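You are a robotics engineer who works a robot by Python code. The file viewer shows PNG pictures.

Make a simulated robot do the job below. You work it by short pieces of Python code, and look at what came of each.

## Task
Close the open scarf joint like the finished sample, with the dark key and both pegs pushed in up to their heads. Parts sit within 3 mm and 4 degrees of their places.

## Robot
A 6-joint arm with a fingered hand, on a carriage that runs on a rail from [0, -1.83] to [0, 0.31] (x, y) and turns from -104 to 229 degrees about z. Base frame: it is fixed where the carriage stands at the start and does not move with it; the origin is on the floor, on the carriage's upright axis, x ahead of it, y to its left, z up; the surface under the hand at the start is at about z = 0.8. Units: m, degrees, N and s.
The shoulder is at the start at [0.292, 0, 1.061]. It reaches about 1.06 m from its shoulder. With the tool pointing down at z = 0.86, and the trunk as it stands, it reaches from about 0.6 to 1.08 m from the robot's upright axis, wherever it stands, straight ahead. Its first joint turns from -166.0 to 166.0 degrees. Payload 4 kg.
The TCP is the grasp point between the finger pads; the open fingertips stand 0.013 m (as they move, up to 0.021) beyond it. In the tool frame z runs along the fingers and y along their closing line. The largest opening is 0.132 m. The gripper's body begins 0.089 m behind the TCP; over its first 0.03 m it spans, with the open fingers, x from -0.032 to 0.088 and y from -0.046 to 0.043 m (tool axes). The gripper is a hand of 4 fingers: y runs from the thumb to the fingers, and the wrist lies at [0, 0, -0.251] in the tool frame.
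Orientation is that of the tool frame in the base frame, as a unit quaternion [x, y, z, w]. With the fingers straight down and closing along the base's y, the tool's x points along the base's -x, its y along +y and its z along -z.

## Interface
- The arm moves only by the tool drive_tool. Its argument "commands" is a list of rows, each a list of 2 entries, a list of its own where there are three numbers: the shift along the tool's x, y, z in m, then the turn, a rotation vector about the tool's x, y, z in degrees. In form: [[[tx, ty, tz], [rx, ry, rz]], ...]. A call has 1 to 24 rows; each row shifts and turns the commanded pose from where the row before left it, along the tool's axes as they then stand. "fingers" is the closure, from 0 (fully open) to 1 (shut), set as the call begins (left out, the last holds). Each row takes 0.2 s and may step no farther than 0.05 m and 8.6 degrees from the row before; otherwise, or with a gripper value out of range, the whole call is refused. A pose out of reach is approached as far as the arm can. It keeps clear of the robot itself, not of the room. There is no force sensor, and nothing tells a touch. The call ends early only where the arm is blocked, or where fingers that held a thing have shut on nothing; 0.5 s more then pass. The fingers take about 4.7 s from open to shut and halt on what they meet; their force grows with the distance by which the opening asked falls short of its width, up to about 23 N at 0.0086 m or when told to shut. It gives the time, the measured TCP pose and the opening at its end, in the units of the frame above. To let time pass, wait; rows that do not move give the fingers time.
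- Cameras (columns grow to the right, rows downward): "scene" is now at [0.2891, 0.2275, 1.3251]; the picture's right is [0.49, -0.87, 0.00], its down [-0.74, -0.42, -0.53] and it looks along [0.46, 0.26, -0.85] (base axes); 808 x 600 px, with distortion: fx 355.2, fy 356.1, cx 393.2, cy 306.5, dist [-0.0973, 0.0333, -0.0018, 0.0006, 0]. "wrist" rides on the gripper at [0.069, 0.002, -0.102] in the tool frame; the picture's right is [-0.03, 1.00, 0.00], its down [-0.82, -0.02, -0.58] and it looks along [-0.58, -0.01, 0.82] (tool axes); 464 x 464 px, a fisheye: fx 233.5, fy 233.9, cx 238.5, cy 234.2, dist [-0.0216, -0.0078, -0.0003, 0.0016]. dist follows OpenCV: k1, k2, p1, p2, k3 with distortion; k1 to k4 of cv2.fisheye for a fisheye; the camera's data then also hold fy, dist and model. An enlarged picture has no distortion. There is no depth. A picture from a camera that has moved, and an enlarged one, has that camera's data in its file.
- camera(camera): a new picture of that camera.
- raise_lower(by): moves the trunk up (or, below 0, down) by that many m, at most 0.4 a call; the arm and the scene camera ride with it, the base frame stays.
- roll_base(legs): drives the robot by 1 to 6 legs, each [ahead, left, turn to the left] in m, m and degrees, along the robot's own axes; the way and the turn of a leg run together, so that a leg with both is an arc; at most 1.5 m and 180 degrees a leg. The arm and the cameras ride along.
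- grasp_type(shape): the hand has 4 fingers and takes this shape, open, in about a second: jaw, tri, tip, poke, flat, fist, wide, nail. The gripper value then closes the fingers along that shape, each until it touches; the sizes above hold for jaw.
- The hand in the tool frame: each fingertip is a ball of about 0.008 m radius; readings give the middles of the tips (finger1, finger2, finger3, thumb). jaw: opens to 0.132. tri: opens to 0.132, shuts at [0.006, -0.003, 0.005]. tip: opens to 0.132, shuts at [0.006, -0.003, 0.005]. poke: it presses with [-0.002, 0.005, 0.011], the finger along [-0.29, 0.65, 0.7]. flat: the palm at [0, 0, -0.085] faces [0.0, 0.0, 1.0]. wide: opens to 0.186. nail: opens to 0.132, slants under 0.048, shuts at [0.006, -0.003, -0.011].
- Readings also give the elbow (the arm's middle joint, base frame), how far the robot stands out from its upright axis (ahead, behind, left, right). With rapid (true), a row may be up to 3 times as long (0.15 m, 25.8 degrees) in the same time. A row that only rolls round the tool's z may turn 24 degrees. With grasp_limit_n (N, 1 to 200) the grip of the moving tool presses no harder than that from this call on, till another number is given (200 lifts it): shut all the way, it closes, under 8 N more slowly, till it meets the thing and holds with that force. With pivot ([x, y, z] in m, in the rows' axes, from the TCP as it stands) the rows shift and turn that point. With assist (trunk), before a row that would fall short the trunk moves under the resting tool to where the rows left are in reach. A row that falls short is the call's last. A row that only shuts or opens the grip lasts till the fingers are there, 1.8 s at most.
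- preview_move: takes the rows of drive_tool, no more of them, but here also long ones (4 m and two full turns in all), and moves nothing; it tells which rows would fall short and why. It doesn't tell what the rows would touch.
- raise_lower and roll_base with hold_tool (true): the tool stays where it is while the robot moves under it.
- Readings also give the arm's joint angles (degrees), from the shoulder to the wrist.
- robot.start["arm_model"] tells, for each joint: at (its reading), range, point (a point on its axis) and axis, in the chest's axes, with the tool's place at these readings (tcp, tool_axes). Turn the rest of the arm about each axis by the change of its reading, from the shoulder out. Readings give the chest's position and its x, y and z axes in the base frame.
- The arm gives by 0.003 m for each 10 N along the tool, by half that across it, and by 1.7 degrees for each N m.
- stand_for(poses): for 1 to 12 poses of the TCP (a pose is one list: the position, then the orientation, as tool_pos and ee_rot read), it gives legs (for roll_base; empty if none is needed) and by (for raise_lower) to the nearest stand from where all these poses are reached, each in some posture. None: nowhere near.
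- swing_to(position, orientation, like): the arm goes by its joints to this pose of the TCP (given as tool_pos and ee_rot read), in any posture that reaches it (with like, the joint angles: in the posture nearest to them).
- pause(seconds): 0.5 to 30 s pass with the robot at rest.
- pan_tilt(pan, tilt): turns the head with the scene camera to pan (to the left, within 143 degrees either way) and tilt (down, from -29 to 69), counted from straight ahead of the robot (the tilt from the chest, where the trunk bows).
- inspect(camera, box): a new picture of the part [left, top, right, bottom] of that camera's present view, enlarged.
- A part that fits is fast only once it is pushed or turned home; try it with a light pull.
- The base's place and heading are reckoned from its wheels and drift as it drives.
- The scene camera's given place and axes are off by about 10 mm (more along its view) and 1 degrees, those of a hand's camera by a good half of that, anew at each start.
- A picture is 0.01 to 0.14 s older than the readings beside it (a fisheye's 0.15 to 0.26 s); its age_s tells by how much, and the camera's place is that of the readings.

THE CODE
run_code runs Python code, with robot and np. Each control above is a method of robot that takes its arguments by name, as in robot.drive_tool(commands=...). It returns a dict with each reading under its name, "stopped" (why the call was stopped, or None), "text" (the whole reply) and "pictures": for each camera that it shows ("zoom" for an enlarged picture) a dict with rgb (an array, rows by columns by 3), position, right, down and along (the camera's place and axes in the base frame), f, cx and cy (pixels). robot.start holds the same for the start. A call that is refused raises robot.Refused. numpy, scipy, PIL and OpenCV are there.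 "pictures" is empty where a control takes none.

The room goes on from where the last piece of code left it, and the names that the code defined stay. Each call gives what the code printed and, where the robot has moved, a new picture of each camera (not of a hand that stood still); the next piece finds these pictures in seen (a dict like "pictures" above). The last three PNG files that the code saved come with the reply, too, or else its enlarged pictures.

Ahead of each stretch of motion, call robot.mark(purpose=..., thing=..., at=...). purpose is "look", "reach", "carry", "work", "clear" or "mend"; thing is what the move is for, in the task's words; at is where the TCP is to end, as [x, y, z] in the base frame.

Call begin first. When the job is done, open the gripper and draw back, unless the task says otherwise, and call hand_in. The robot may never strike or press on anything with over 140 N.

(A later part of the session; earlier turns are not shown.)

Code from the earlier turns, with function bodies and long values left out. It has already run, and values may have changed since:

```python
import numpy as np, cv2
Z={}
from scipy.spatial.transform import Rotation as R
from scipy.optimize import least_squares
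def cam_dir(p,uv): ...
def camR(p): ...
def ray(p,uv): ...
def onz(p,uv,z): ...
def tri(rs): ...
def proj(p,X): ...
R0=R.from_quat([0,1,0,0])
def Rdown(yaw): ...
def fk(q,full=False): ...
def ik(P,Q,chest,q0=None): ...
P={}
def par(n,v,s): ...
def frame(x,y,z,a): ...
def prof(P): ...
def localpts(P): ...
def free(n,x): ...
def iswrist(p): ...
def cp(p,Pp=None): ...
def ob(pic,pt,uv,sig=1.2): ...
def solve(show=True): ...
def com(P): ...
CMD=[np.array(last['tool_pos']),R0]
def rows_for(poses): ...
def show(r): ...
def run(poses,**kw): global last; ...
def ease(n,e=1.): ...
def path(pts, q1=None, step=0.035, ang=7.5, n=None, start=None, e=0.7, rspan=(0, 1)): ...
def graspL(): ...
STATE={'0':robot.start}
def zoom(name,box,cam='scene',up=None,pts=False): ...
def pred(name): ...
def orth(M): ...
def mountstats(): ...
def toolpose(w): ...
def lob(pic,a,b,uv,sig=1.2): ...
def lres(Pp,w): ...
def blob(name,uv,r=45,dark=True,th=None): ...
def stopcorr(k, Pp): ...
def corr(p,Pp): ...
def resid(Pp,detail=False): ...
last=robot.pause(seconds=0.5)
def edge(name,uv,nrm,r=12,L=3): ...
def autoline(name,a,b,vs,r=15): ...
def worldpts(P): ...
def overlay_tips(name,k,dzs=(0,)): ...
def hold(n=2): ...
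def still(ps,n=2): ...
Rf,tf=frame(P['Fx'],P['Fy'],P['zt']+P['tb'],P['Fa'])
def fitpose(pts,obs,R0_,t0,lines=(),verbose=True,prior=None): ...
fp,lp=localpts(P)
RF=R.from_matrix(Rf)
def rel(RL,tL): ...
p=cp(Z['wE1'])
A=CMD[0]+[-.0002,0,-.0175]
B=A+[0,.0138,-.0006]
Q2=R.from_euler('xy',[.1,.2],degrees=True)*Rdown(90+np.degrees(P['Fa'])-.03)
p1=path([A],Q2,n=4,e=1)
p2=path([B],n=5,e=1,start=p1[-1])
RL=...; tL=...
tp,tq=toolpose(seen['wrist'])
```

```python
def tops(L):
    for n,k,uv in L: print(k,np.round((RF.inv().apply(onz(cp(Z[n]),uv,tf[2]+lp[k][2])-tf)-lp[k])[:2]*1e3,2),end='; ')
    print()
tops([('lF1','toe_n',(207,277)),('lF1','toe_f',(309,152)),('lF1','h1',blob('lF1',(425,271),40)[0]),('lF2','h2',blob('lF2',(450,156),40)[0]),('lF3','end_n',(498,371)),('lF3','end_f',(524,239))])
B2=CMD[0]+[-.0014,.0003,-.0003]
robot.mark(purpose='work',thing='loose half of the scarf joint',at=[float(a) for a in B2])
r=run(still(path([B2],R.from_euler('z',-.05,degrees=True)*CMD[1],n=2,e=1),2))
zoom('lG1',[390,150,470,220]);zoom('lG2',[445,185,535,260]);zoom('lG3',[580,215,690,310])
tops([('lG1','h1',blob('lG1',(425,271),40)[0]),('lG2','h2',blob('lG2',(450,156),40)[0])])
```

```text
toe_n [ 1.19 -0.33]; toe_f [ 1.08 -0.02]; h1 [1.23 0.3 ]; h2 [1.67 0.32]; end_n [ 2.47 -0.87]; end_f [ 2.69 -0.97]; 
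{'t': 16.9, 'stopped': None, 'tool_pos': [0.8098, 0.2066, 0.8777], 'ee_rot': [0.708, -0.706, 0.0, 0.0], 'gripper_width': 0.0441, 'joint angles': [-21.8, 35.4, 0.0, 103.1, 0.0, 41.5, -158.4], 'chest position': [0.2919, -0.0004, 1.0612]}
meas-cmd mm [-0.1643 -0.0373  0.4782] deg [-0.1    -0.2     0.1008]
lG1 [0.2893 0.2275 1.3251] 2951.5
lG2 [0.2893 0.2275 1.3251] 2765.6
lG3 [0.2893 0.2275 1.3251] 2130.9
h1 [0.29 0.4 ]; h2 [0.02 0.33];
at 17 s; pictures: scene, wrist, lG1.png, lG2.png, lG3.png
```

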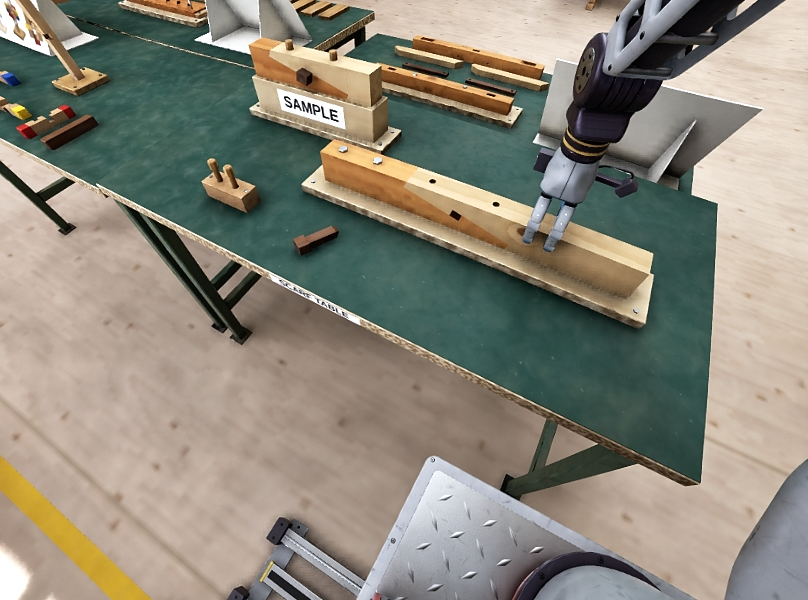

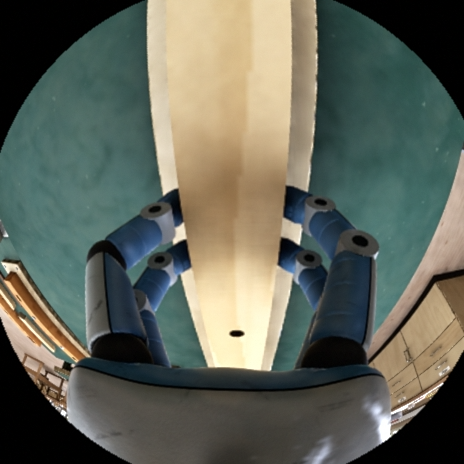

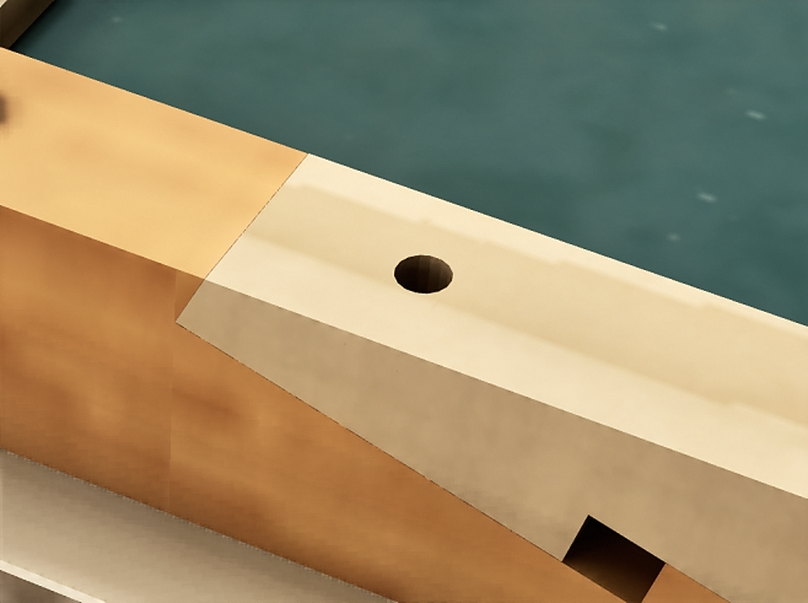

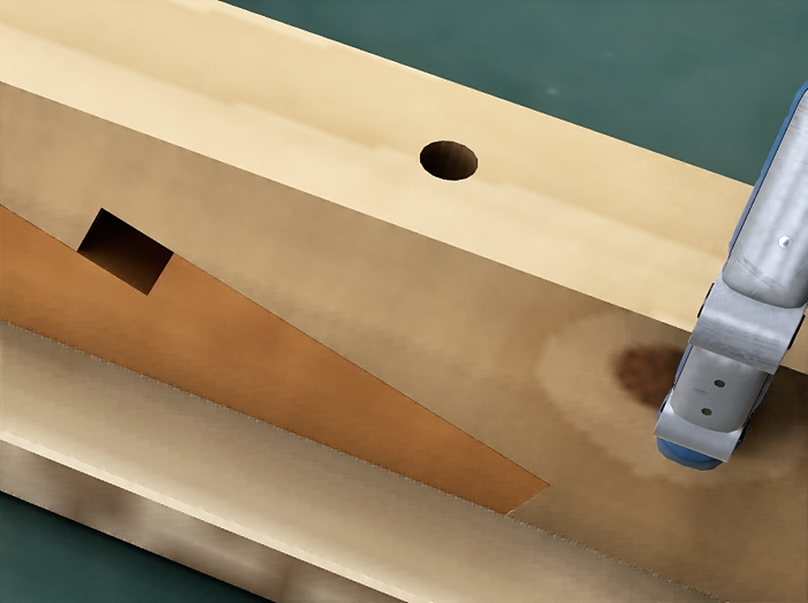

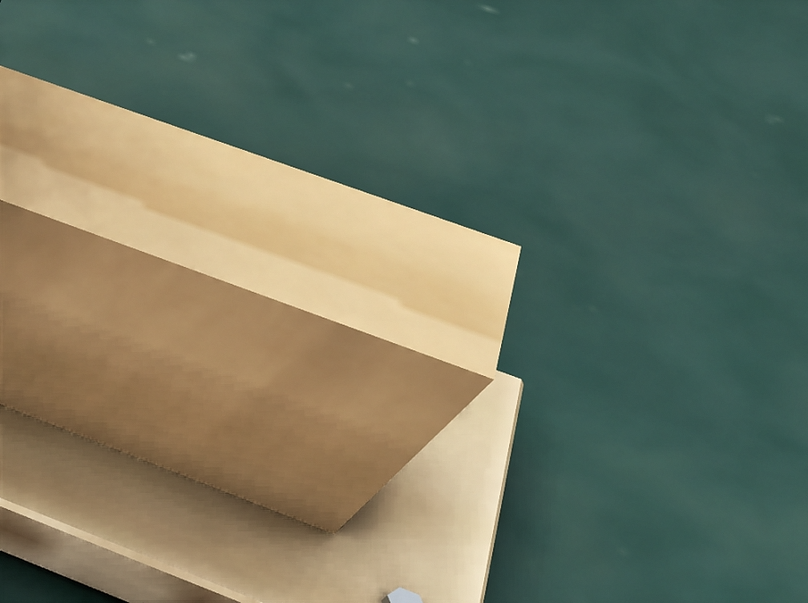

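```python
def keypts(k):
    o={}
    for nm,x,w,h in [('hb',-k['hl'],k['hw'],k['hh']),('hf',0,k['hw'],k['hh']),('s0',0,k['sw'],k['sh']),('s1',k['sl'],k['sw1'],k['sh']),('t',k['sl']+k['tl'],k['tw'],k['th'])]:
        for a,sy in(('l',1),('r',-1)):
            for b,sz in(('t',1),('b',-1)): o[nm+a+b]=np.array([x,sy*w/2,sz*h/2])
    return o
KO=[('key','hblt',(184,294)),('key','hflt',(289,250)),('key','hfrt',(353,340)),('key','hbrt',(250,384)),('key','hbrb',(268,461)),('key','hfrb',(368,416)),('key','hblb',(205,374)),
('key','s1lt',(571,165)),('key','s1rt',(617,225)),('key','s1rb',(625,281)),('key','tlt',(622,187)),('key','trt',(641,213)),('key','trb',(644,231)),
('wA3','hbrt',(598,756)),('wA3','hfrt',(517,750)),('wA3','hflt',(494,811)),('wA3','hblt',(573,821)),('wA3','hbrb',(580,693)),('wA3','hfrb',(508,688)),('wA3','s1rt',(303,726)),('wA3','s1lt',(290,772)),('wA3','s1rb',(299,685)),('wA3','s0rt',(513,749)),('wA3','trt',(270,717)),('wA3','tlt',(263,737)),
('wC2','hbrt',(351,623)),('wC2','hfrt',(305,599)),('wC2','hflt',(266,625)),('wC2','hblt',(309,650)),('wC2','s1rt',(171,535)),('wC2','s1lt',(149,559)),('wC2','s0rt',(301,598)),('wC2','trt',(153,517)),('wC2','tlt',(141,527))]
KL=[('key','s0lt','s1lt',(307,272)),('key','s0rt','s1rt',(353,334)),('key','s0rb','s1rb',(372,388)),('wA3','s0lt','s1lt',(490,794))]
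K=dict(x=.61,y=.6,z=.812,yaw=-.45,pitch=0.,hl=.022,hw=.028,hh=.024,sw=.02,sw1=.02,sh=.016,sl=.056,tl=.008,tw=.008,th=.005)
def kf(x):
    k=dict(zip(K,x));pts=keypts(k);Rk=R.from_euler('ZY',[k['yaw'],k['pitch']]);t=np.array([k['x'],k['y'],k['z']]);out=[]
    for n,a,uv in KO: out+=list(proj(CC[n],Rk.apply(pts[a])+t)[0]-uv)
    for n,a,b,uv in KL:
        p=CC[n];d=cam_dir(p,uv);nn=np.cross(Rk.apply(pts[a])+t-p['position'],Rk.apply(pts[b])+t-p['position'])@camR(p);out.append(nn@(d/d[2])/np.linalg.norm(nn[:2])*p['f'])
    return np.array(out)
CC={n:cp(Z[n]) for n in['key','wA3','wC2']}
s=least_squares(kf,list(K.values()),x_scale=.01);K=dict(zip(K,s.x));print({k:round(float(v),4) for k,v in K.items()},np.round(s.fun,1))
# key hole
hole=[RF.inv().apply((lambda o,d:o+d*((tf[0]-.0251)-o[0])/d[0])(*ray(cp(Z['lG2']),uv))-tf) for uv in[(102,208),(173,253),(147,295),(77,251)]]
hole=np.array(hole);print(hole*1e3,hole.mean(0),np.linalg.norm(hole-np.roll(hole,1,0),axis=1))
print('slope',np.degrees(np.arctan2(P['h2']-P['h3'],P['s2']-P['s3'])))
# peg block
p=cp(Z['pegs'])
b=[onz(p,uv,.8) for uv in[(555,547),(660,454),(245,407)]];print(b)
def height(p,base,uv):
    o,d=ray(p,uv);s=((base-o)[:2]@d[:2])/(d[:2]@d[:2]);return o+s*d
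print(height(p,b[0],(503,435)),height(p,b[1],(614,340)),height(p,b[2],(180,293)))
```

```text
{'x': 0.624, 'y': 0.5919, 'z': 0.8109, 'yaw': -0.4571, 'pitch': 0.0602, 'hl': 0.0217, 'hw': 0.0273, 'hh': 0.0212, 'sw': 0.0194, 'sw1': 0.0191, 'sh': 0.0156, 'sl': 0.0585, 'tl': 0.008, 'tw': 0.0087, 'th': 0.0041} [ 0.6 -0.2 -0.2  1.7  1.  -0.9 -1.4 -0.9 -0.7 -0.1  1.8  1.1 -0.4 -1.5 -1.2  0.6  0.2 -1.6 -1.3  0.2 -1.3  1.2  1.1  1.2 -0.3 -1.5 -0.2  0.6  2.1
 -1.8 -0.4 -0.9 -3.  -2.7  1.1  2.1 -3.1 -1.  -0.1  0.8 -0.6 -1.4 -1.5 -2.6  0.4  0.  -1.2  2.3  0.   2.1  1.   1.1  2.3  2.9 -0.8  3.5  0.3 -0.3
  3.7  0.4 -2.4 -2.8  1.3  0.5 -0.1  0.5 -0.7  0.1 -0.1 -0.2 -0.4 -1.6]
[[-25.0816   7.468   45.2106]
 [-25.1283 -11.4422  39.9644]
 [-25.1184  -7.4064  24.867 ]
 [-25.0714  11.6235  30.028 ]] [-0.0251  0.0001  0.035 ] [0.0157 0.0196 0.0156 0.0197]
slope 14.867112474812897
[array([0.6378, 0.7648, 0.8   ]), array([0.6815, 0.7649, 0.8   ]), array([0.6378, 0.883 , 0.8   ])]
[0.6377 0.7649 0.839 ] [0.6815 0.7649 0.8393] [0.6375 0.8832 0.8392]
at 17 s; pictures: none, as the robot has not moved
```

```python
U=CMD[0]+[0,.02,.085]
robot.mark(purpose='clear',thing='loose half of the scarf joint',at=[float(a) for a in U])
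r=run(hold(1),fingers=.5)
r=run(path([CMD[0]+[0,0,.06],U],n=5))
zoom('lH1',[390,150,470,220])
tops([('lH1','h1',blob('lH1',(425,271),40)[0])])
robot.mark(purpose='reach',thing='dark key',at=[0.597,0.605,0.8165])
before=dict(last);wb=robot.camera(camera='wrist')['pictures']['wrist']
last=robot.roll_base(legs=[[0,.28,0]]);print(last['text'])
```

```text
{'t': 18.4, 'stopped': None, 'tool_pos': [0.8104, 0.2063, 0.8778], 'ee_rot': [0.708, -0.706, 0.0, 0.0], 'gripper_width': 0.0664, 'joint angles': [-21.8, 35.4, 0.0, 103.0, 0.1, 41.6, -158.5], 'chest position': [0.2918, -0.0004, 1.0612]}
meas-cmd mm [ 0.4357 -0.3373  0.5782] deg [-0.1    -0.2     0.1008]
{'t': 19.8, 'stopped': None, 'tool_pos': [0.8099, 0.2268, 0.9637], 'ee_rot': [0.708, -0.706, 0.0, 0.0], 'gripper_width': 0.0664, 'joint angles': [-23.8, 29.2, 0.0, 98.3, 0.0, 52.5, -156.5], 'chest position': [0.2918, -0.0004, 1.0612]}
meas-cmd mm [-0.0643  0.1627  1.4782] deg [-0.1    -0.2     0.1008]
lH1 [0.2892 0.2275 1.3251] 2951.5
h1 [0.38 0.38]; 
t: 21.9
tool_pos: [0.8098, 0.5046, 0.9617]
ee_rot: [0.708, -0.707, -0.001, -0.001]
gripper_width: 0.0664
shape: jaw
fingertips: [[0.0185, 0.0407, 0.0055], [-0.0182, 0.0414, 0.0054], [-0.0182, -0.0405, 0.0055], [0.0199, -0.041, 0.0063]]
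joint angles: [-23.7, 29.3, 0.0, 98.3, 0.0, 52.5, -156.5]
elbow: [0.5144, 0.3757, 1.4127]
trunk travel left (down, up): [-0.377, 0.252]
robot x, y, heading: [-0.0004, 0.2762, 0.1]
stands out: [0.881, 0.3, 0.284, 2.339]
chest position: [0.2921, 0.2776, 1.0617]
chest axes: [[1.0, -0.0018, 0.0], [0.0018, 1.0, 0.0], [0.0, 0.0, 1.0]]
head pan, tilt: [29.3, 58.3]
at 22 s; pictures: scene, wrist, lH1.png
```

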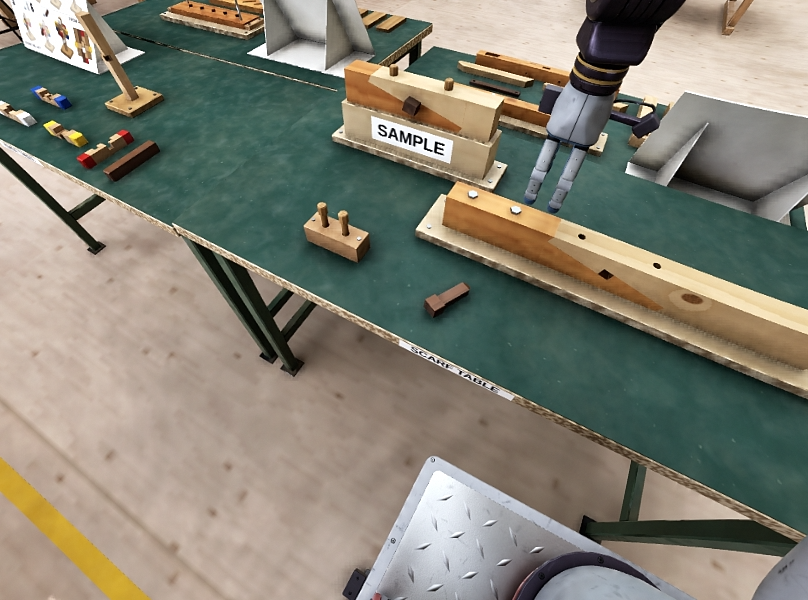

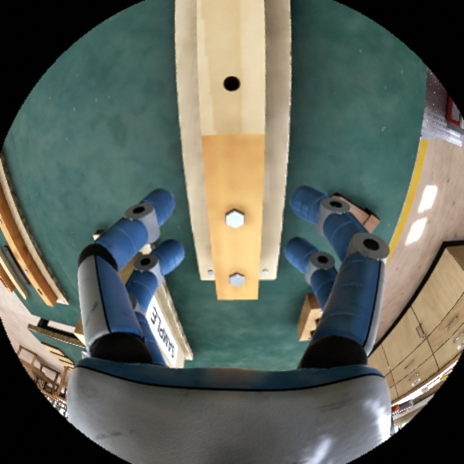

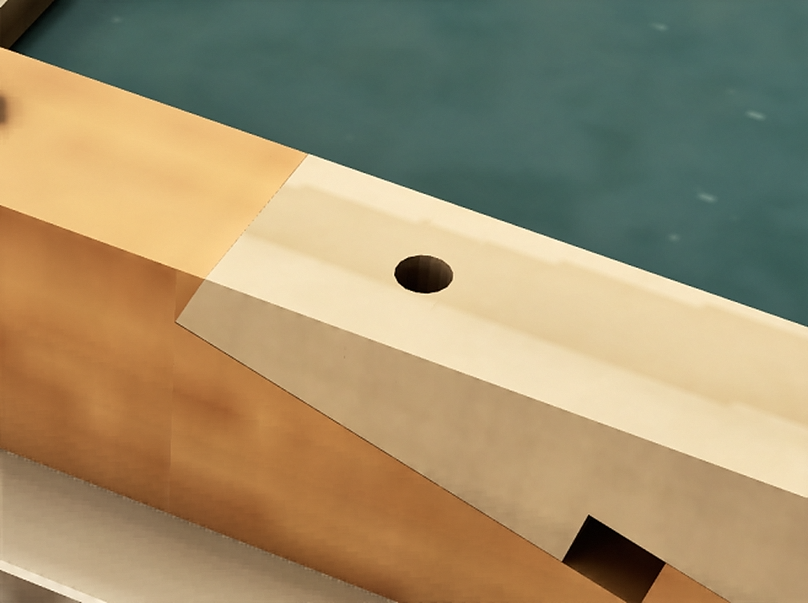

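```python
last=robot.pause(seconds=.5);print(last['text'])
zoom('wI1',[185,60,290,150],'wrist',pts=True);zoom('wI2',[185,195,290,310],'wrist',pts=True)
zoom('I1',[405,170,535,260],pts=True)
```

```text
t: 22.4
tool_pos: [0.8106, 0.5046, 0.9633]
ee_rot: [0.708, -0.707, -0.001, -0.001]
gripper_width: 0.0664
shape: jaw
fingertips: [[0.0185, 0.0407, 0.0055], [-0.0182, 0.0414, 0.0054], [-0.0182, -0.0405, 0.0055], [0.0199, -0.041, 0.0063]]
joint angles: [-23.7, 29.3, 0.0, 98.3, 0.1, 52.5, -156.5]
elbow: [0.5148, 0.3749, 1.4122]
trunk travel left (down, up): [-0.377, 0.252]
robot x, y, heading: [-0.0002, 0.2775, -0.2]
stands out: [0.881, 0.3, 0.284, 2.339]
chest position: [0.2924, 0.279, 1.0615]
chest axes: [[1.0, -0.0017, 0.0], [0.0017, 1.0, 0.0], [0.0, 0.0, 1.0]]
head pan, tilt: [29.3, 58.3]
wI1 [0.8079 0.4365 1.0658] 1569.0
Flip_n(660,833) Flip_f(208,842) Froot_n(646,867) Froot_f(231,875) Fh1(427,376) 
wI2 [0.8079 0.4365 1.0658] 1798.6
Fendb_n(599,536) Fendb_f(338,539) Fend_n(623,834) Fend_f(311,838) FBnl(766,672) FBbnl(754,602) Fboltnl(681,615) FBfl(176,679) FBbfl(189,609) Fboltfl(258,620) Fb1(455,686) Fb2(444,223) 
I1 [0.2896 0.5061 1.3251] 2146.0
Fendb_n(222,370) Fendb_f(286,275) Fend_n(249,195) Fend_f(318,98) FBnl(65,397) FBbnl(62,442) Fboltnl(144,377) FBfl(226,175) FBbfl(219,221) Fboltfl(253,221) Fb1(411,176) Fb2(677,270) Sb1(524,94) Sb2(582,0)
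at 22 s; pictures: scene, wrist, wI1.png, wI2.png, I1.png
```

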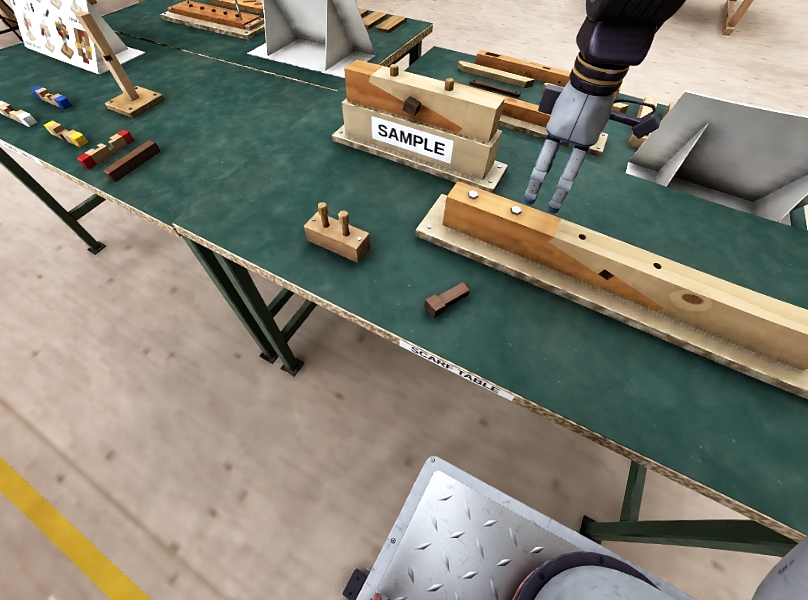

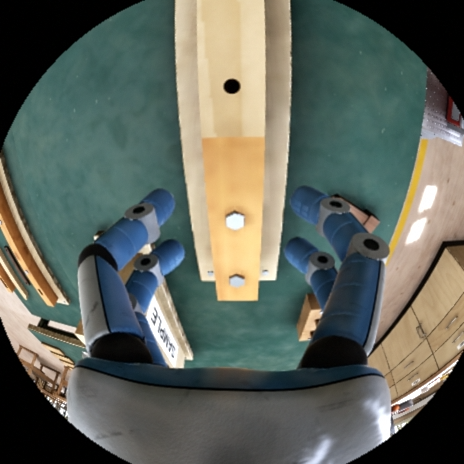

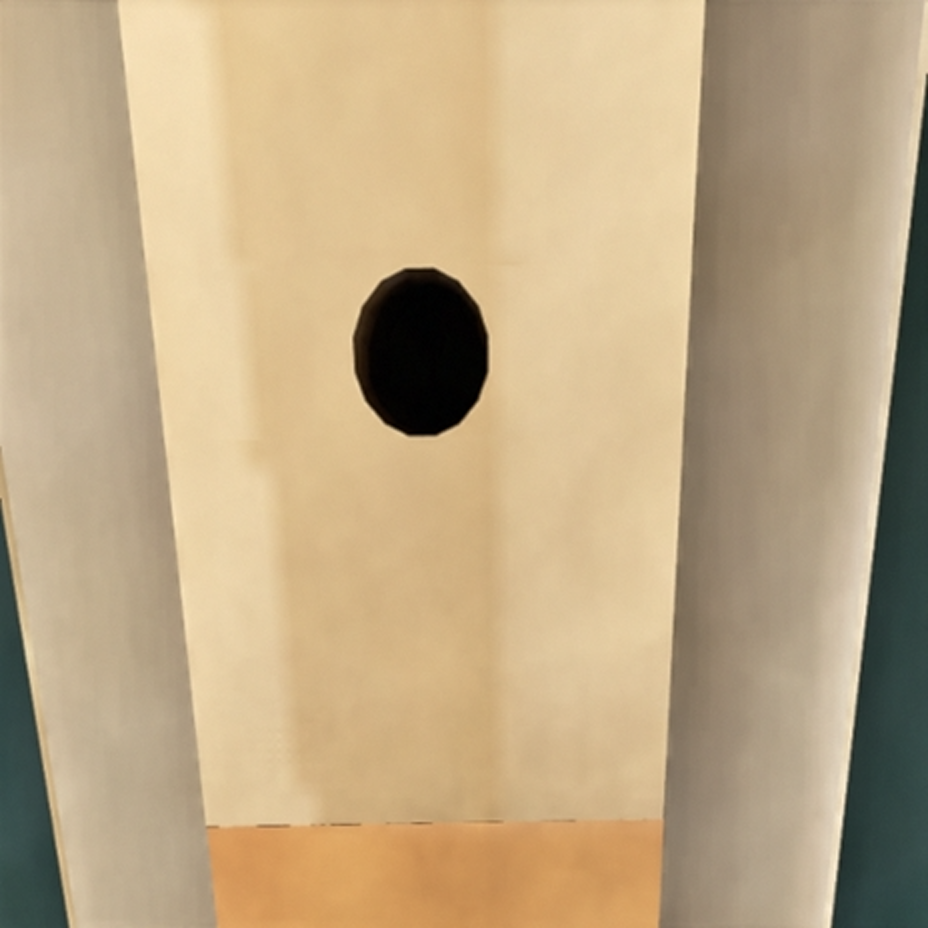

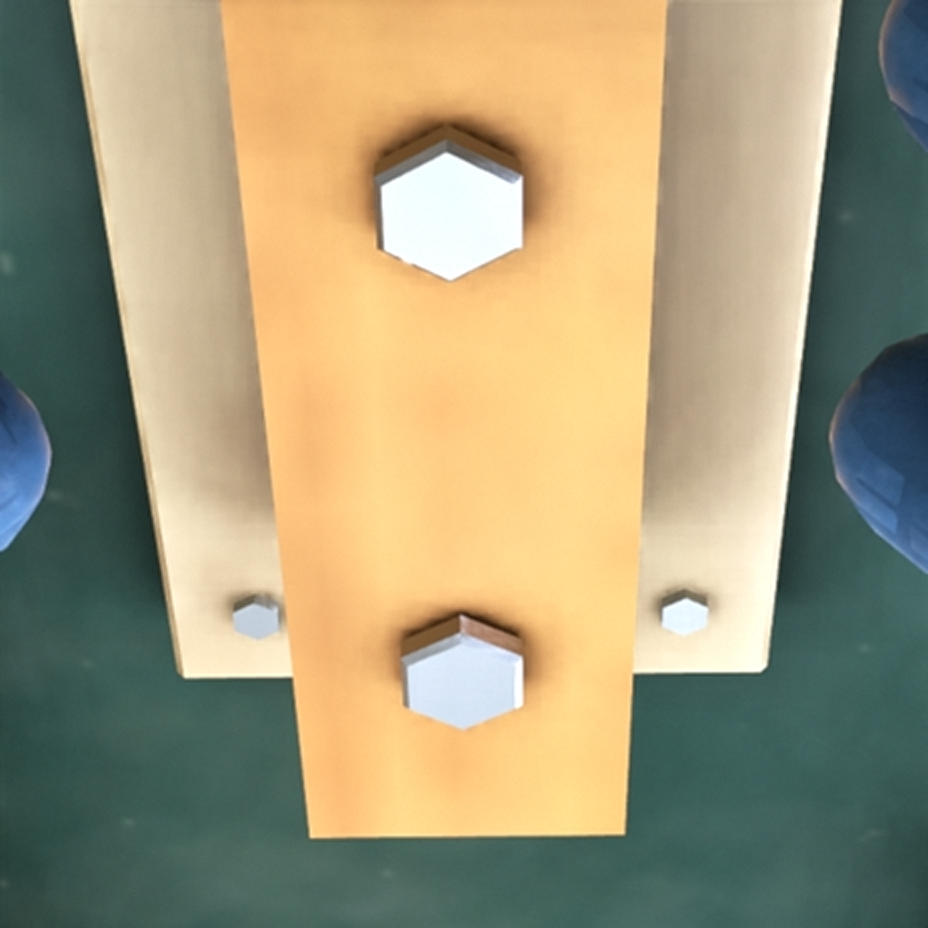

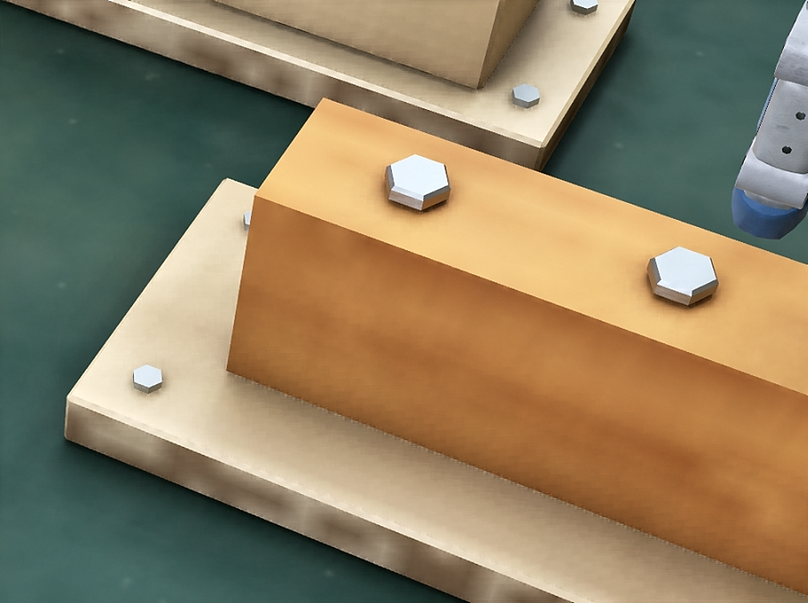

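```python
zoom('I2',[540,210,680,320],pts=True);zoom('I3',[412,270,482,328]);zoom('I4',[295,193,380,268])
```

```text
I2 [0.2896 0.5061 1.3251] 1845.8
Flip_n(81,160) Flip_f(123,61) Froot_n(43,183) Froot_f(85,85) Fstb_n(374,386) Fstb_f(404,280) Fstt_n(415,362) Fstt_f(443,254) Ftip_n(703,539) Ftip_f(721,423) Ftoe_n(650,554) Ftoe_f(670,440) Fh1(197,214) Fh2(573,395) 
I3 [0.2896 0.5061 1.3251] 3674.8
I4 [0.2896 0.5061 1.3251] 2797.6
at 22 s; pictures: I2.png, I3.png, I4.png
```

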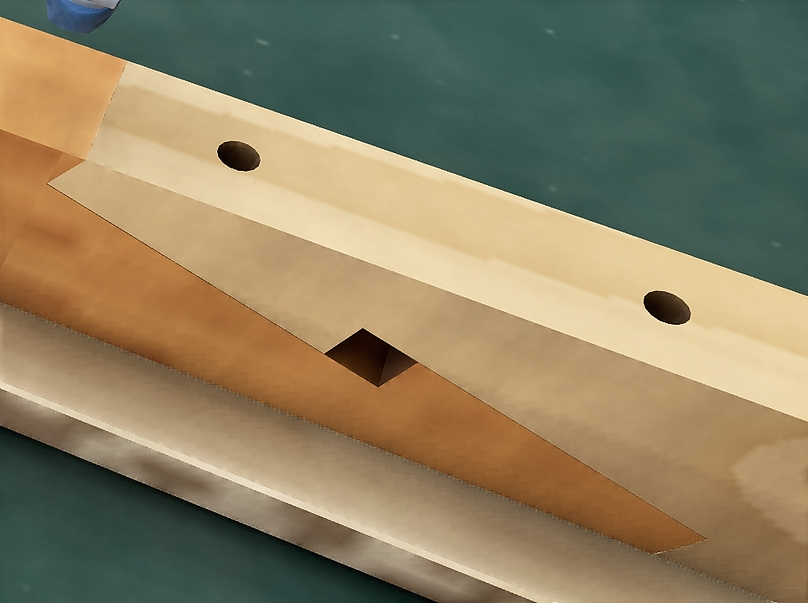

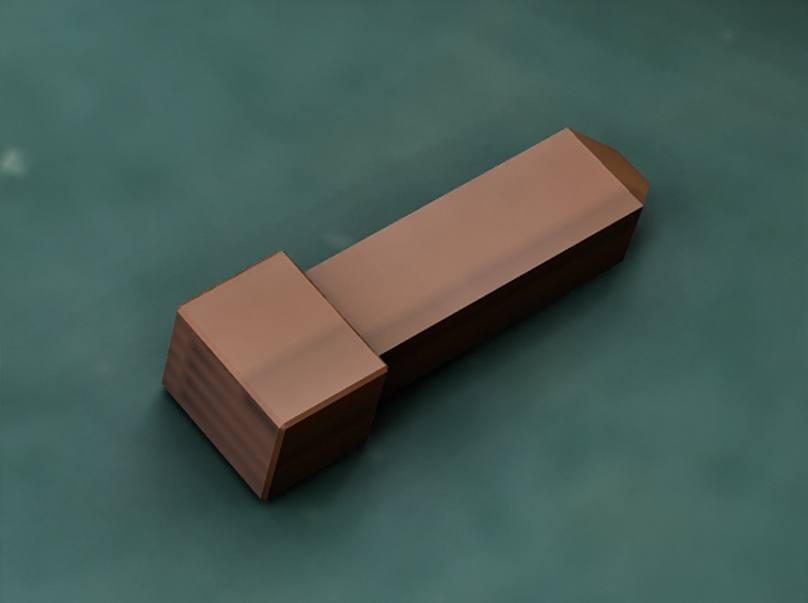

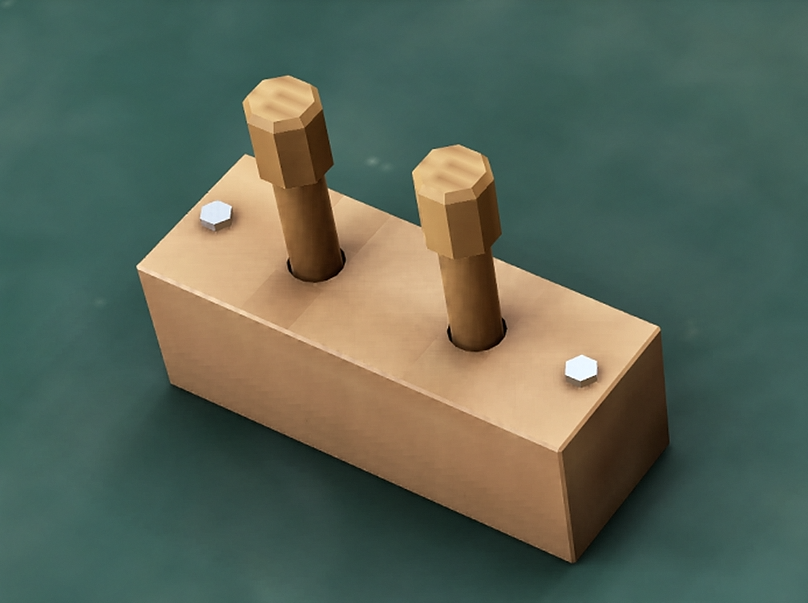

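```python
STATE['I']=dict(last,pictures=dict(seen))
for n in ['wI1','wI2','I1','I2','I3','I4']: Z[n]['stand']=1
par('d_x',0,.003);par('d_y',0,.005);par('d_a',0,.005)
par('Jx',0,.001);par('Jy',0,.001);par('Ja',0,.005);par('Jz',0,.0002)
for k,v in K.items(): par('K'+k,v,1)
_corr1=corr
def drift(Pp):
    E=R.from_euler('z',Pp['d_a']).as_matrix();c=np.array([0,.278,0]);return E,c-E@c+[Pp['d_x'],Pp['d_y'],0]
def corr(p,Pp):
    Rc,t=_corr1(p,Pp)
    if p.get('stand',0)==0:
        E,d=drift(Pp);return E@Rc,E@t+d
    return Rc,t
_w2=worldpts
def worldpts(Pp):
    o=_w2(Pp);E,d=drift(Pp)
    for n in o:
        if n[0] in '0AC': o[n]=E@o[n]+d
    f,l=localpts(Pp);Rj,tj=frame(Pp['Fx']+Pp['Jx'],Pp['Fy']+Pp['Jy'],Pp['zt']+Pp['tb']+Pp['Jz'],Pp['Fa']+Pp['Ja'])
    for k,v in l.items(): o['J'+k]=Rj@v+tj
    k={n:Pp['K'+n] for n in K};Rk=R.from_euler('ZY',[k['yaw'],k['pitch']]).as_matrix();t=np.array([k['x'],k['y'],k['z']])
    for n,v in keypts(k).items(): o['K'+n]=Rk@v+t
    return o
for n,x in dict(P1top=[.66,.804,.9],P2top=[.66,.844,.9],Pb1=[.66,.775,.84],Pb2=[.66,.875,.84],Pc1=[.638,.765,.84],Pc2=[.68,.765,.84],Pc3=[.638,.883,.84],Pc4=[.638,.765,.8],P1hole=[.66,.804,.84],P2hole=[.66,.844,.84]).items(): free(n,x)
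for n,a,uv in KO: ob(n,'K'+a,uv,2)
for n,a,b,uv in KL: lob(n,'K'+a,'K'+b,uv,2)
for a,uv in [('hblt',(178,308)),('hflt',(283,250)),('hfrt',(388,368)),('hbrt',(283,428)),('hbrb',(266,502)),('hblb',(162,385)),('s1lt',(568,127)),('s1rt',(643,207)),('s1rb',(623,260)),('tlt',(617,150)),('trt',(650,185))]: ob('I3','K'+a,uv,2)
lob('I3','Ks0lt','Ks1lt',(305,273));lob('I3','Ks0rt','Ks1rt',(381,355))
for a in [('wI1','Jh1',blob('wI1',(421,352),130)[0]),('wI1','Flip_n',(664,820),2),('wI1','Flip_f',(206,827),2),('wI2','Fend_n',(625,834)),('wI2','Fend_f',(310,838)),('wI2','Fb1',(463,688),2),('wI2','Fb2',(449,216),2),('wI2','Fboltnl',(684,617),2),('wI2','Fboltfl',(255,621),2),
('I1','Fend_n',(255,195)),('I1','Fend_f',(324,98)),('I1','Fendb_n',(227,371)),('I1','Fboltnl',(148,377)),('I1','Fb1',(418,176)),('I1','Fb2',(685,269)),('I1','Sb1',(526,93)),
('I2','Flip_n',(86,161)),('I2','Flip_f',(126,62)),('I2','Froot_n',(47,184)),('I2','Fstb_n',(378,387)),('I2','Fstt_n',(418,362)),('I2','Ftip_n',(707,539)),('I2','Ftoe_n',(654,554)),('I2','Jstb_n',(363,328)),('I2','Jstt_n',(324,354)),('I2','Jh1',blob('I2',(238,156),35)[0]),('I2','Jh2',blob('I2',(667,307),35)[0]),
('lH1','Jh1',blob('lH1',(425,271),40)[0]),('lG2','Jh2',blob('lG2',(450,156),40)[0]),('lG2','Jstb_n',(102,208)),('lG2','Jstt_n',(77,251)),
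('I4','P1top',(282,98.5)),('I4','P2top',(454,168.5)),('pegs','P1top',(256,130)),('pegs','P2top',(386,183)),('I4','Pb1',(216,212)),('I4','Pb2',(581,368)),('pegs','Pb1',(256,250)),('pegs','Pb2',(534,370)),
('I4','Pc1',(560,452),2),('I4','Pc2',(661,326),2),('I4','Pc3',(136,266),2),('I4','Pc4',(573,564),2),('pegs','Pc1',(503,435),2),('pegs','Pc2',(614,340),2),('pegs','Pc3',(180,293),2),('pegs','Pc4',(555,547),2),
('I4','P1hole',(316.5,262),2),('I4','P2hole',(477,330),2),('pegs','P1hole',(334,289),2),('pegs','P2hole',(457,342),2)]: ob(*a)
import time;t0=time.time();solve();_=resid(P,2.2);print(time.time()-t0)
```

```text
cost 90.89380228310489 634
sc_t0 0.0113±0.0006; sc_r0 0.0160±0.0007; wc_t0 0.0021±0.0003; wc_r0 -0.0066±0.0007; sc_t1 0.0021±0.0005; sc_r1 0.0005±0.0009; wc_t1 -0.0034±0.0004; wc_r1 0.0043±0.0007; sc_t2 0.0129±0.0007; sc_r2 -0.0028±0.0010; wc_t2 -0.0140±0.0005; wc_r2 -0.0080±0.0010; zt 0.8000±0.0005; Fx 0.8107±0.0003; Fy 0.3605±0.0003; Fa 0.0026±0.0012; tb 0.0208±0.0002; W 0.0501±0.0001; H 0.0700±0.0002; s1 0.1036±0.0001; s2 0.1104±0.0001; h2 0.0561±0.0002; s3 -0.0074±0.0001; h3 0.0248±0.0002; s4 -0.0117±0.0001; h4 0.0401±0.0002; sh 0.0620±0.0001; LF 0.3008±0.0003; LL 0.3308±0.0004; Lx 0.6197±0.0002; Ly 0.3761±0.0002; La 0.2788±0.0013; bx0 -0.0601±0.0003; bx1 0.0607±0.0004; by0 -0.3692±0.0004; by1 0.3392±0.0005; bo 0.0185±0.0002; bh 0.0021±0.0003; Fb1.0 0.8100±0.0004; Fb1.1 0.6213±0.0005; Fb1.2 0.8959±0.0007; Fb2.0 0.8102±0.0003; Fb2.1 0.5408±0.0004; Fb2.2 0.8958±0.0007; Sb1.0 0.9613±0.0009; Sb1.1 0.6266±0.0007; Sb1.2 0.8209±0.0009; Sb2.0 1.0200±0.0020; Sb2.1 0.6259±0.0019; Sb2.2 0.8221±0.0016; scr0y 0.0481±0.0006; scr0z -0.0812±0.0008; scr1y 0.0563±0.0002; scr1z -0.0687±0.0007; scr2y 0.0707±0.0002; scr2z -0.0407±0.0007; scr3y 0.0743±0.0002; scr3z -0.0312±0.0007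; dsc0y 0.0586±0.0002; dsc0z -0.0490±0.0006; dsc0w 0.0089±0.0003; dsc1y 0.0702±0.0002; dsc1z -0.0169±0.0007; dsc1w 0.0080±0.0002; fx1 0.0186±0.0002; fx2 -0.0183±0.0002; A_t0 -0.0007±0.0005; A_r0 -0.0002±0.0008; A_t1 -0.0007±0.0004; A_r1 -0.0025±0.0012; A_t2 0.0005±0.0003; A_r2 -0.0081±0.0006; B_t0 -0.0001±0.0005; B_r0 -0.0003±0.0023; B_t1 -0.0002±0.0005; B_r1 0.0011±0.0019; B_t2 0.0047±0.0004; B_r2 -0.0265±0.0008; d_x 0.0007±0.0004; d_y -0.0004±0.0004; d_a -0.0002±0.0005; Jx 0.0000±0.0002; Jy 0.0001±0.0001; Ja -0.0009±0.0025; Jz 0.0000±0.0002; Kx 0.6244±0.0003; Ky 0.5901±0.0003; Kz 0.8113±0.0006; Kyaw -0.4606±0.0032; Kpitch 0.0551±0.0040; Khl 0.0216±0.0002; Khw 0.0273±0.0002; Khh 0.0213±0.0003; Ksw 0.0194±0.0003; Ksw1 0.0193±0.0003; Ksh 0.0154±0.0003; Ksl 0.0584±0.0002; Ktl 0.0080±0.0002; Ktw 0.0086±0.0004; Kth 0.0040±0.0005; P1top.0 0.6597±0.0008; P1top.1 0.8436±0.0010; P1top.2 0.8892±0.0010; P2top.0 0.6600±0.0008; P2top.1 0.7984±0.0009; P2top.2 0.8891±0.0010; Pb1.0 0.6600±0.0009; Pb1.1 0.8727±0.0011; Pb1.2 0.8419±0.0011; Pb2.0 0.6598±0.0008; Pb2.1 0.7702±0.0008; Pb2.2 0.8422±0.0011; Pc1.0 0.6377±0.0011; Pc1.1 0.7620±0.0012; Pc1.2 0.8398±0.0015; Pc2.0 0.6816±0.0012; Pc2.1 0.7623±0.0012; Pc2.2 0.8400±0.0016; Pc3.0 0.6376±0.0012; Pc3.1 0.8799±0.0017; Pc3.2 0.8399±0.0017; Pc4.0 0.6380±0.0011; Pc4.1 0.7624±0.0012; Pc4.2 0.8004±0.0017; P1hole.0 0.6592±0.0013; P1hole.1 0.8434±0.0015; P1hole.2 0.8405±0.0016; P2hole.0 0.6597±0.0012; P2hole.1 0.7986±0.0014; P2hole.2 0.8401±0.0016
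l3 FBfr [-0.1505 -2.2028]
l3 FBbnr [-2.5651  0.9011]
wA2 Fb1 [0.9574 2.5613]
13.627829790115356
at 22 s; pictures: none, as the robot has not moved
```

```python
T,MQ,dq=mountstats();print(T.mean(0),T.std(0))
tp,tq=toolpose(STATE['I']['pictures']['wrist']);print(tp,(tq*R0.inv()).as_euler('zxy',degrees=True))
Rb=R.from_euler('z',.0017);c0=np.array([0.2918,-0.0004,1.0612]);c1=np.array(last['chest position'])
pr=Rb.apply(CMD[0]-c0)+c1;print(pr,(Rb*CMD[1]*R0.inv()).as_euler('zxy',degrees=True))
CMD[:]=[(pr+tp)/2,R.concatenate([Rb*CMD[1],tq]).mean()]
K={n:P['K'+n] for n in K};kp=keypts(K);RK=R.from_euler('ZY',[K['yaw'],K['pitch']]);tK=np.array([K['x'],K['y'],K['z']])
Rf,tf=frame(P['Fx'],P['Fy'],P['zt']+P['tb'],P['Fa']);RF=R.from_matrix(Rf);fp,lp=localpts(P)
QK=Rdown(np.degrees(K['yaw']))
GK=RK.apply([-.012,0,0])+tK-QK.apply([-.018,0,.005]);print(GK)
robot.mark(purpose='reach',thing='dark key',at=[float(a) for a in GK])
ps=path([[GK[0]+.03,GK[1]-.01,.975],GK+[0,0,.11],GK+[0,0,.028]],QK,n=20,e=.8)
r=run(still(ps,2),fingers=.65)
zoom('wJ1',[170,170,305,330],'wrist');zoom('J1',[395,250,495,340])
```

```text
[ 0.0678  0.0021 -0.1019] [0.0008 0.0009 0.0007]
[0.8101 0.5052 0.9638] [90.1001  0.0327  0.0318]
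[0.8102 0.5069 0.9625] [90.1589  0.0998  0.2001]
[0.5975 0.6034 0.8169]
{'t': 26.9, 'stopped': None, 'tool_pos': [0.5974, 0.6021, 0.8447], 'ee_rot': [0.226, 0.974, -0.002, 0.001], 'gripper_width': 0.0455, 'joint angles': [-47.0, 28.9, 0.0, 124.3, -0.5, 27.0, -16.5], 'chest position': [0.2924, 0.2791, 1.0615]}
meas-cmd mm [-0.1343 -1.3051 -0.2138] deg [-0.2493 -0.0593  0.2641]
wJ1 [0.5355 0.6354 0.9448] 1248.8
J1 [0.2896 0.5062 1.3251] 2362.4
at 27 s; pictures: scene, wrist, wJ1.png, J1.png
```

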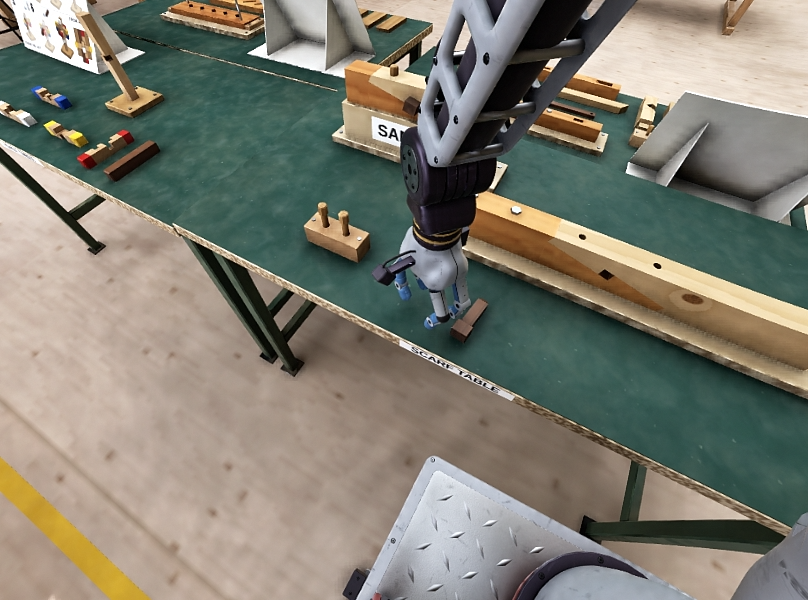

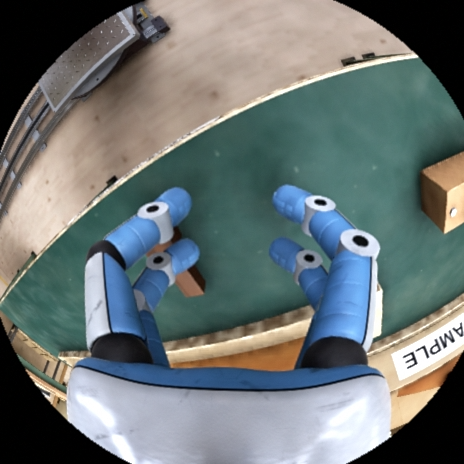

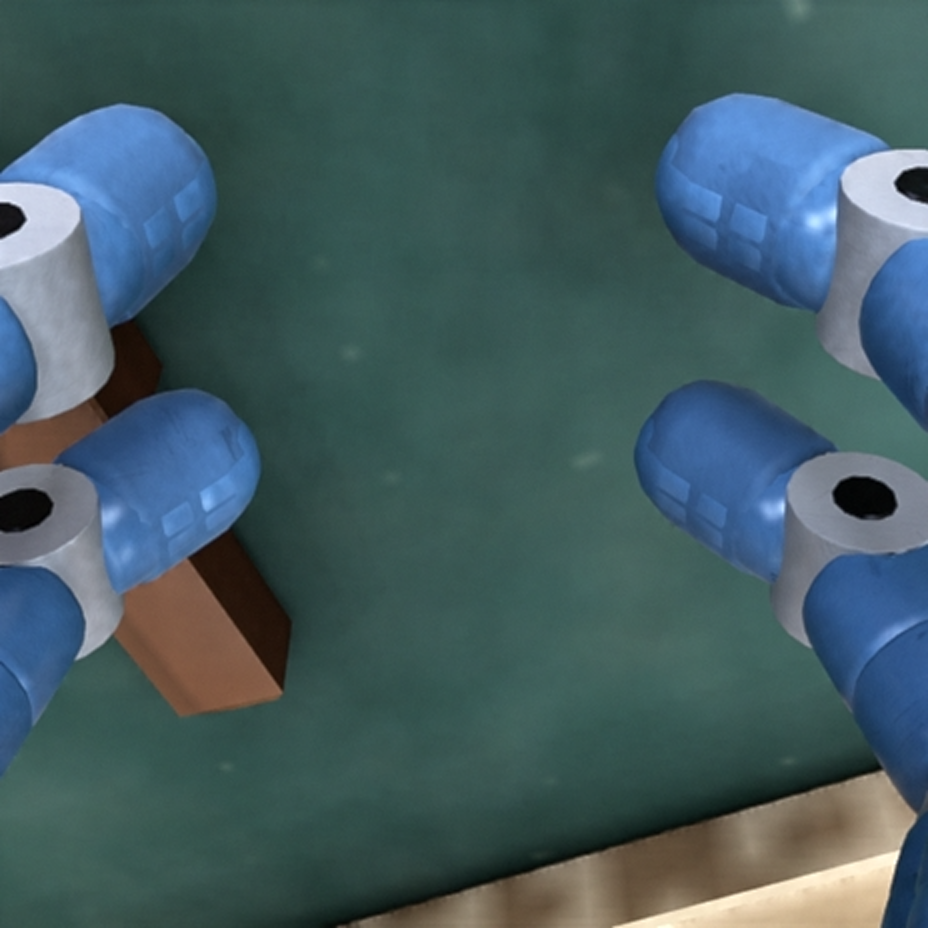

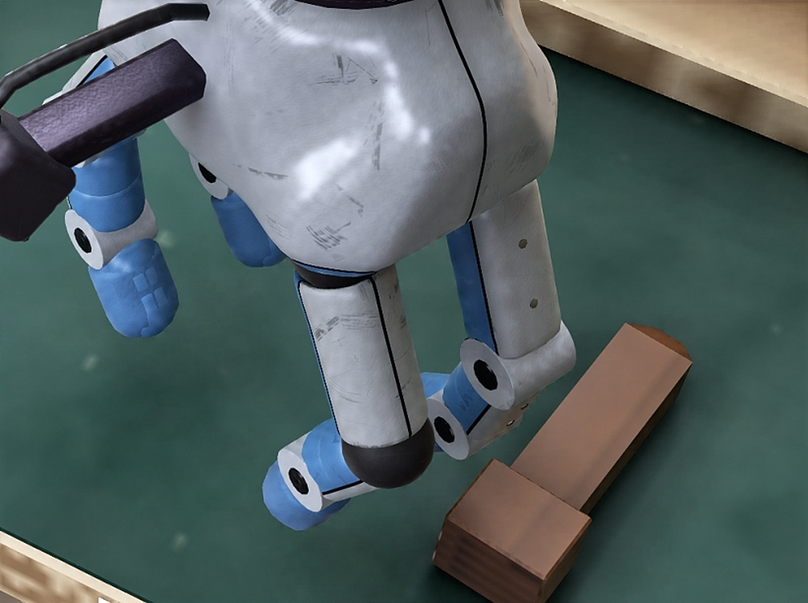

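```python
print(last['text'])
zoom('J2',[435,288,505,348])
RK2,tK2=fitpose(kp,[('J1','hblt',(446,517)),('J1','hflt',(493,459)),('J1','hfrt',(592,517)),('J1','hbrt',(545,581)),('J1','hblb',(432,561)),('J1','s1lt',(627,322)),('J1','s1rt',(692,362)),('wJ1','s1lt',(283,694)),('wJ1','s1rt',(180,716)),('wJ1','s1lb',(292,621))],RK,tK)
print(tK2,RK2.as_euler('ZYX',degrees=True))
zoom('J3',[540,210,680,320]);zoom('J4',[295,193,380,268])
tops([('J3','h1',blob('J3',(238,156),35)[0]),('J3','h2',blob('J3',(667,307),35)[0])])
```

```text
t: 26.9
tool_pos: [0.5974, 0.6021, 0.8447]
ee_rot: [0.226, 0.974, -0.002, 0.001]
gripper_width: 0.0455
shape: jaw
fingertips: [[0.0177, 0.0308, 0.0047], [-0.0177, 0.0312, 0.0051], [-0.0179, -0.031, 0.0051], [0.0193, -0.031, 0.0049]]
joint angles: [-47.0, 28.9, 0.0, 124.3, -0.5, 27.0, -16.5]
elbow: [0.456, 0.4585, 1.412]
joints allow a turn about the tool's z of: [190.0, -150.0]
trunk travel left (down, up): [-0.377, 0.252]
robot x, y, heading: [-0.0002, 0.2776, -0.2]
stands out: [0.659, 0.3, 0.396, 2.339]
chest position: [0.2924, 0.2791, 1.0615]
chest axes: [[1.0, -0.0017, 0.0], [0.0017, 1.0, 0.0], [0.0, 0.0, 1.0]]
head pan, tilt: [29.3, 58.3]
J2 [0.2896 0.5062 1.3251] 3540.1
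res [ 0.4 -0.4  1.  -0.8 -0.4  2.1 -0.  -1.4 -1.   1.9 -1.4  3.1  0.4  2.4  0.6  0.1  0.8  1.1  0.1  1.3] sd [0.0086 0.0044 0.0032 0.0003 0.0001 0.0004]
[0.6043 0.5347 0.8113] [-8.6245  3.6671  0.0692]
J3 [0.2896 0.5062 1.3251] 1845.8
J4 [0.2896 0.5062 1.3251] 2797.6
h1 [ 0.81 -0.11]; h2 [ 0.59 -0.25];
at 27 s; pictures: J2.png, J3.png, J4.png
```

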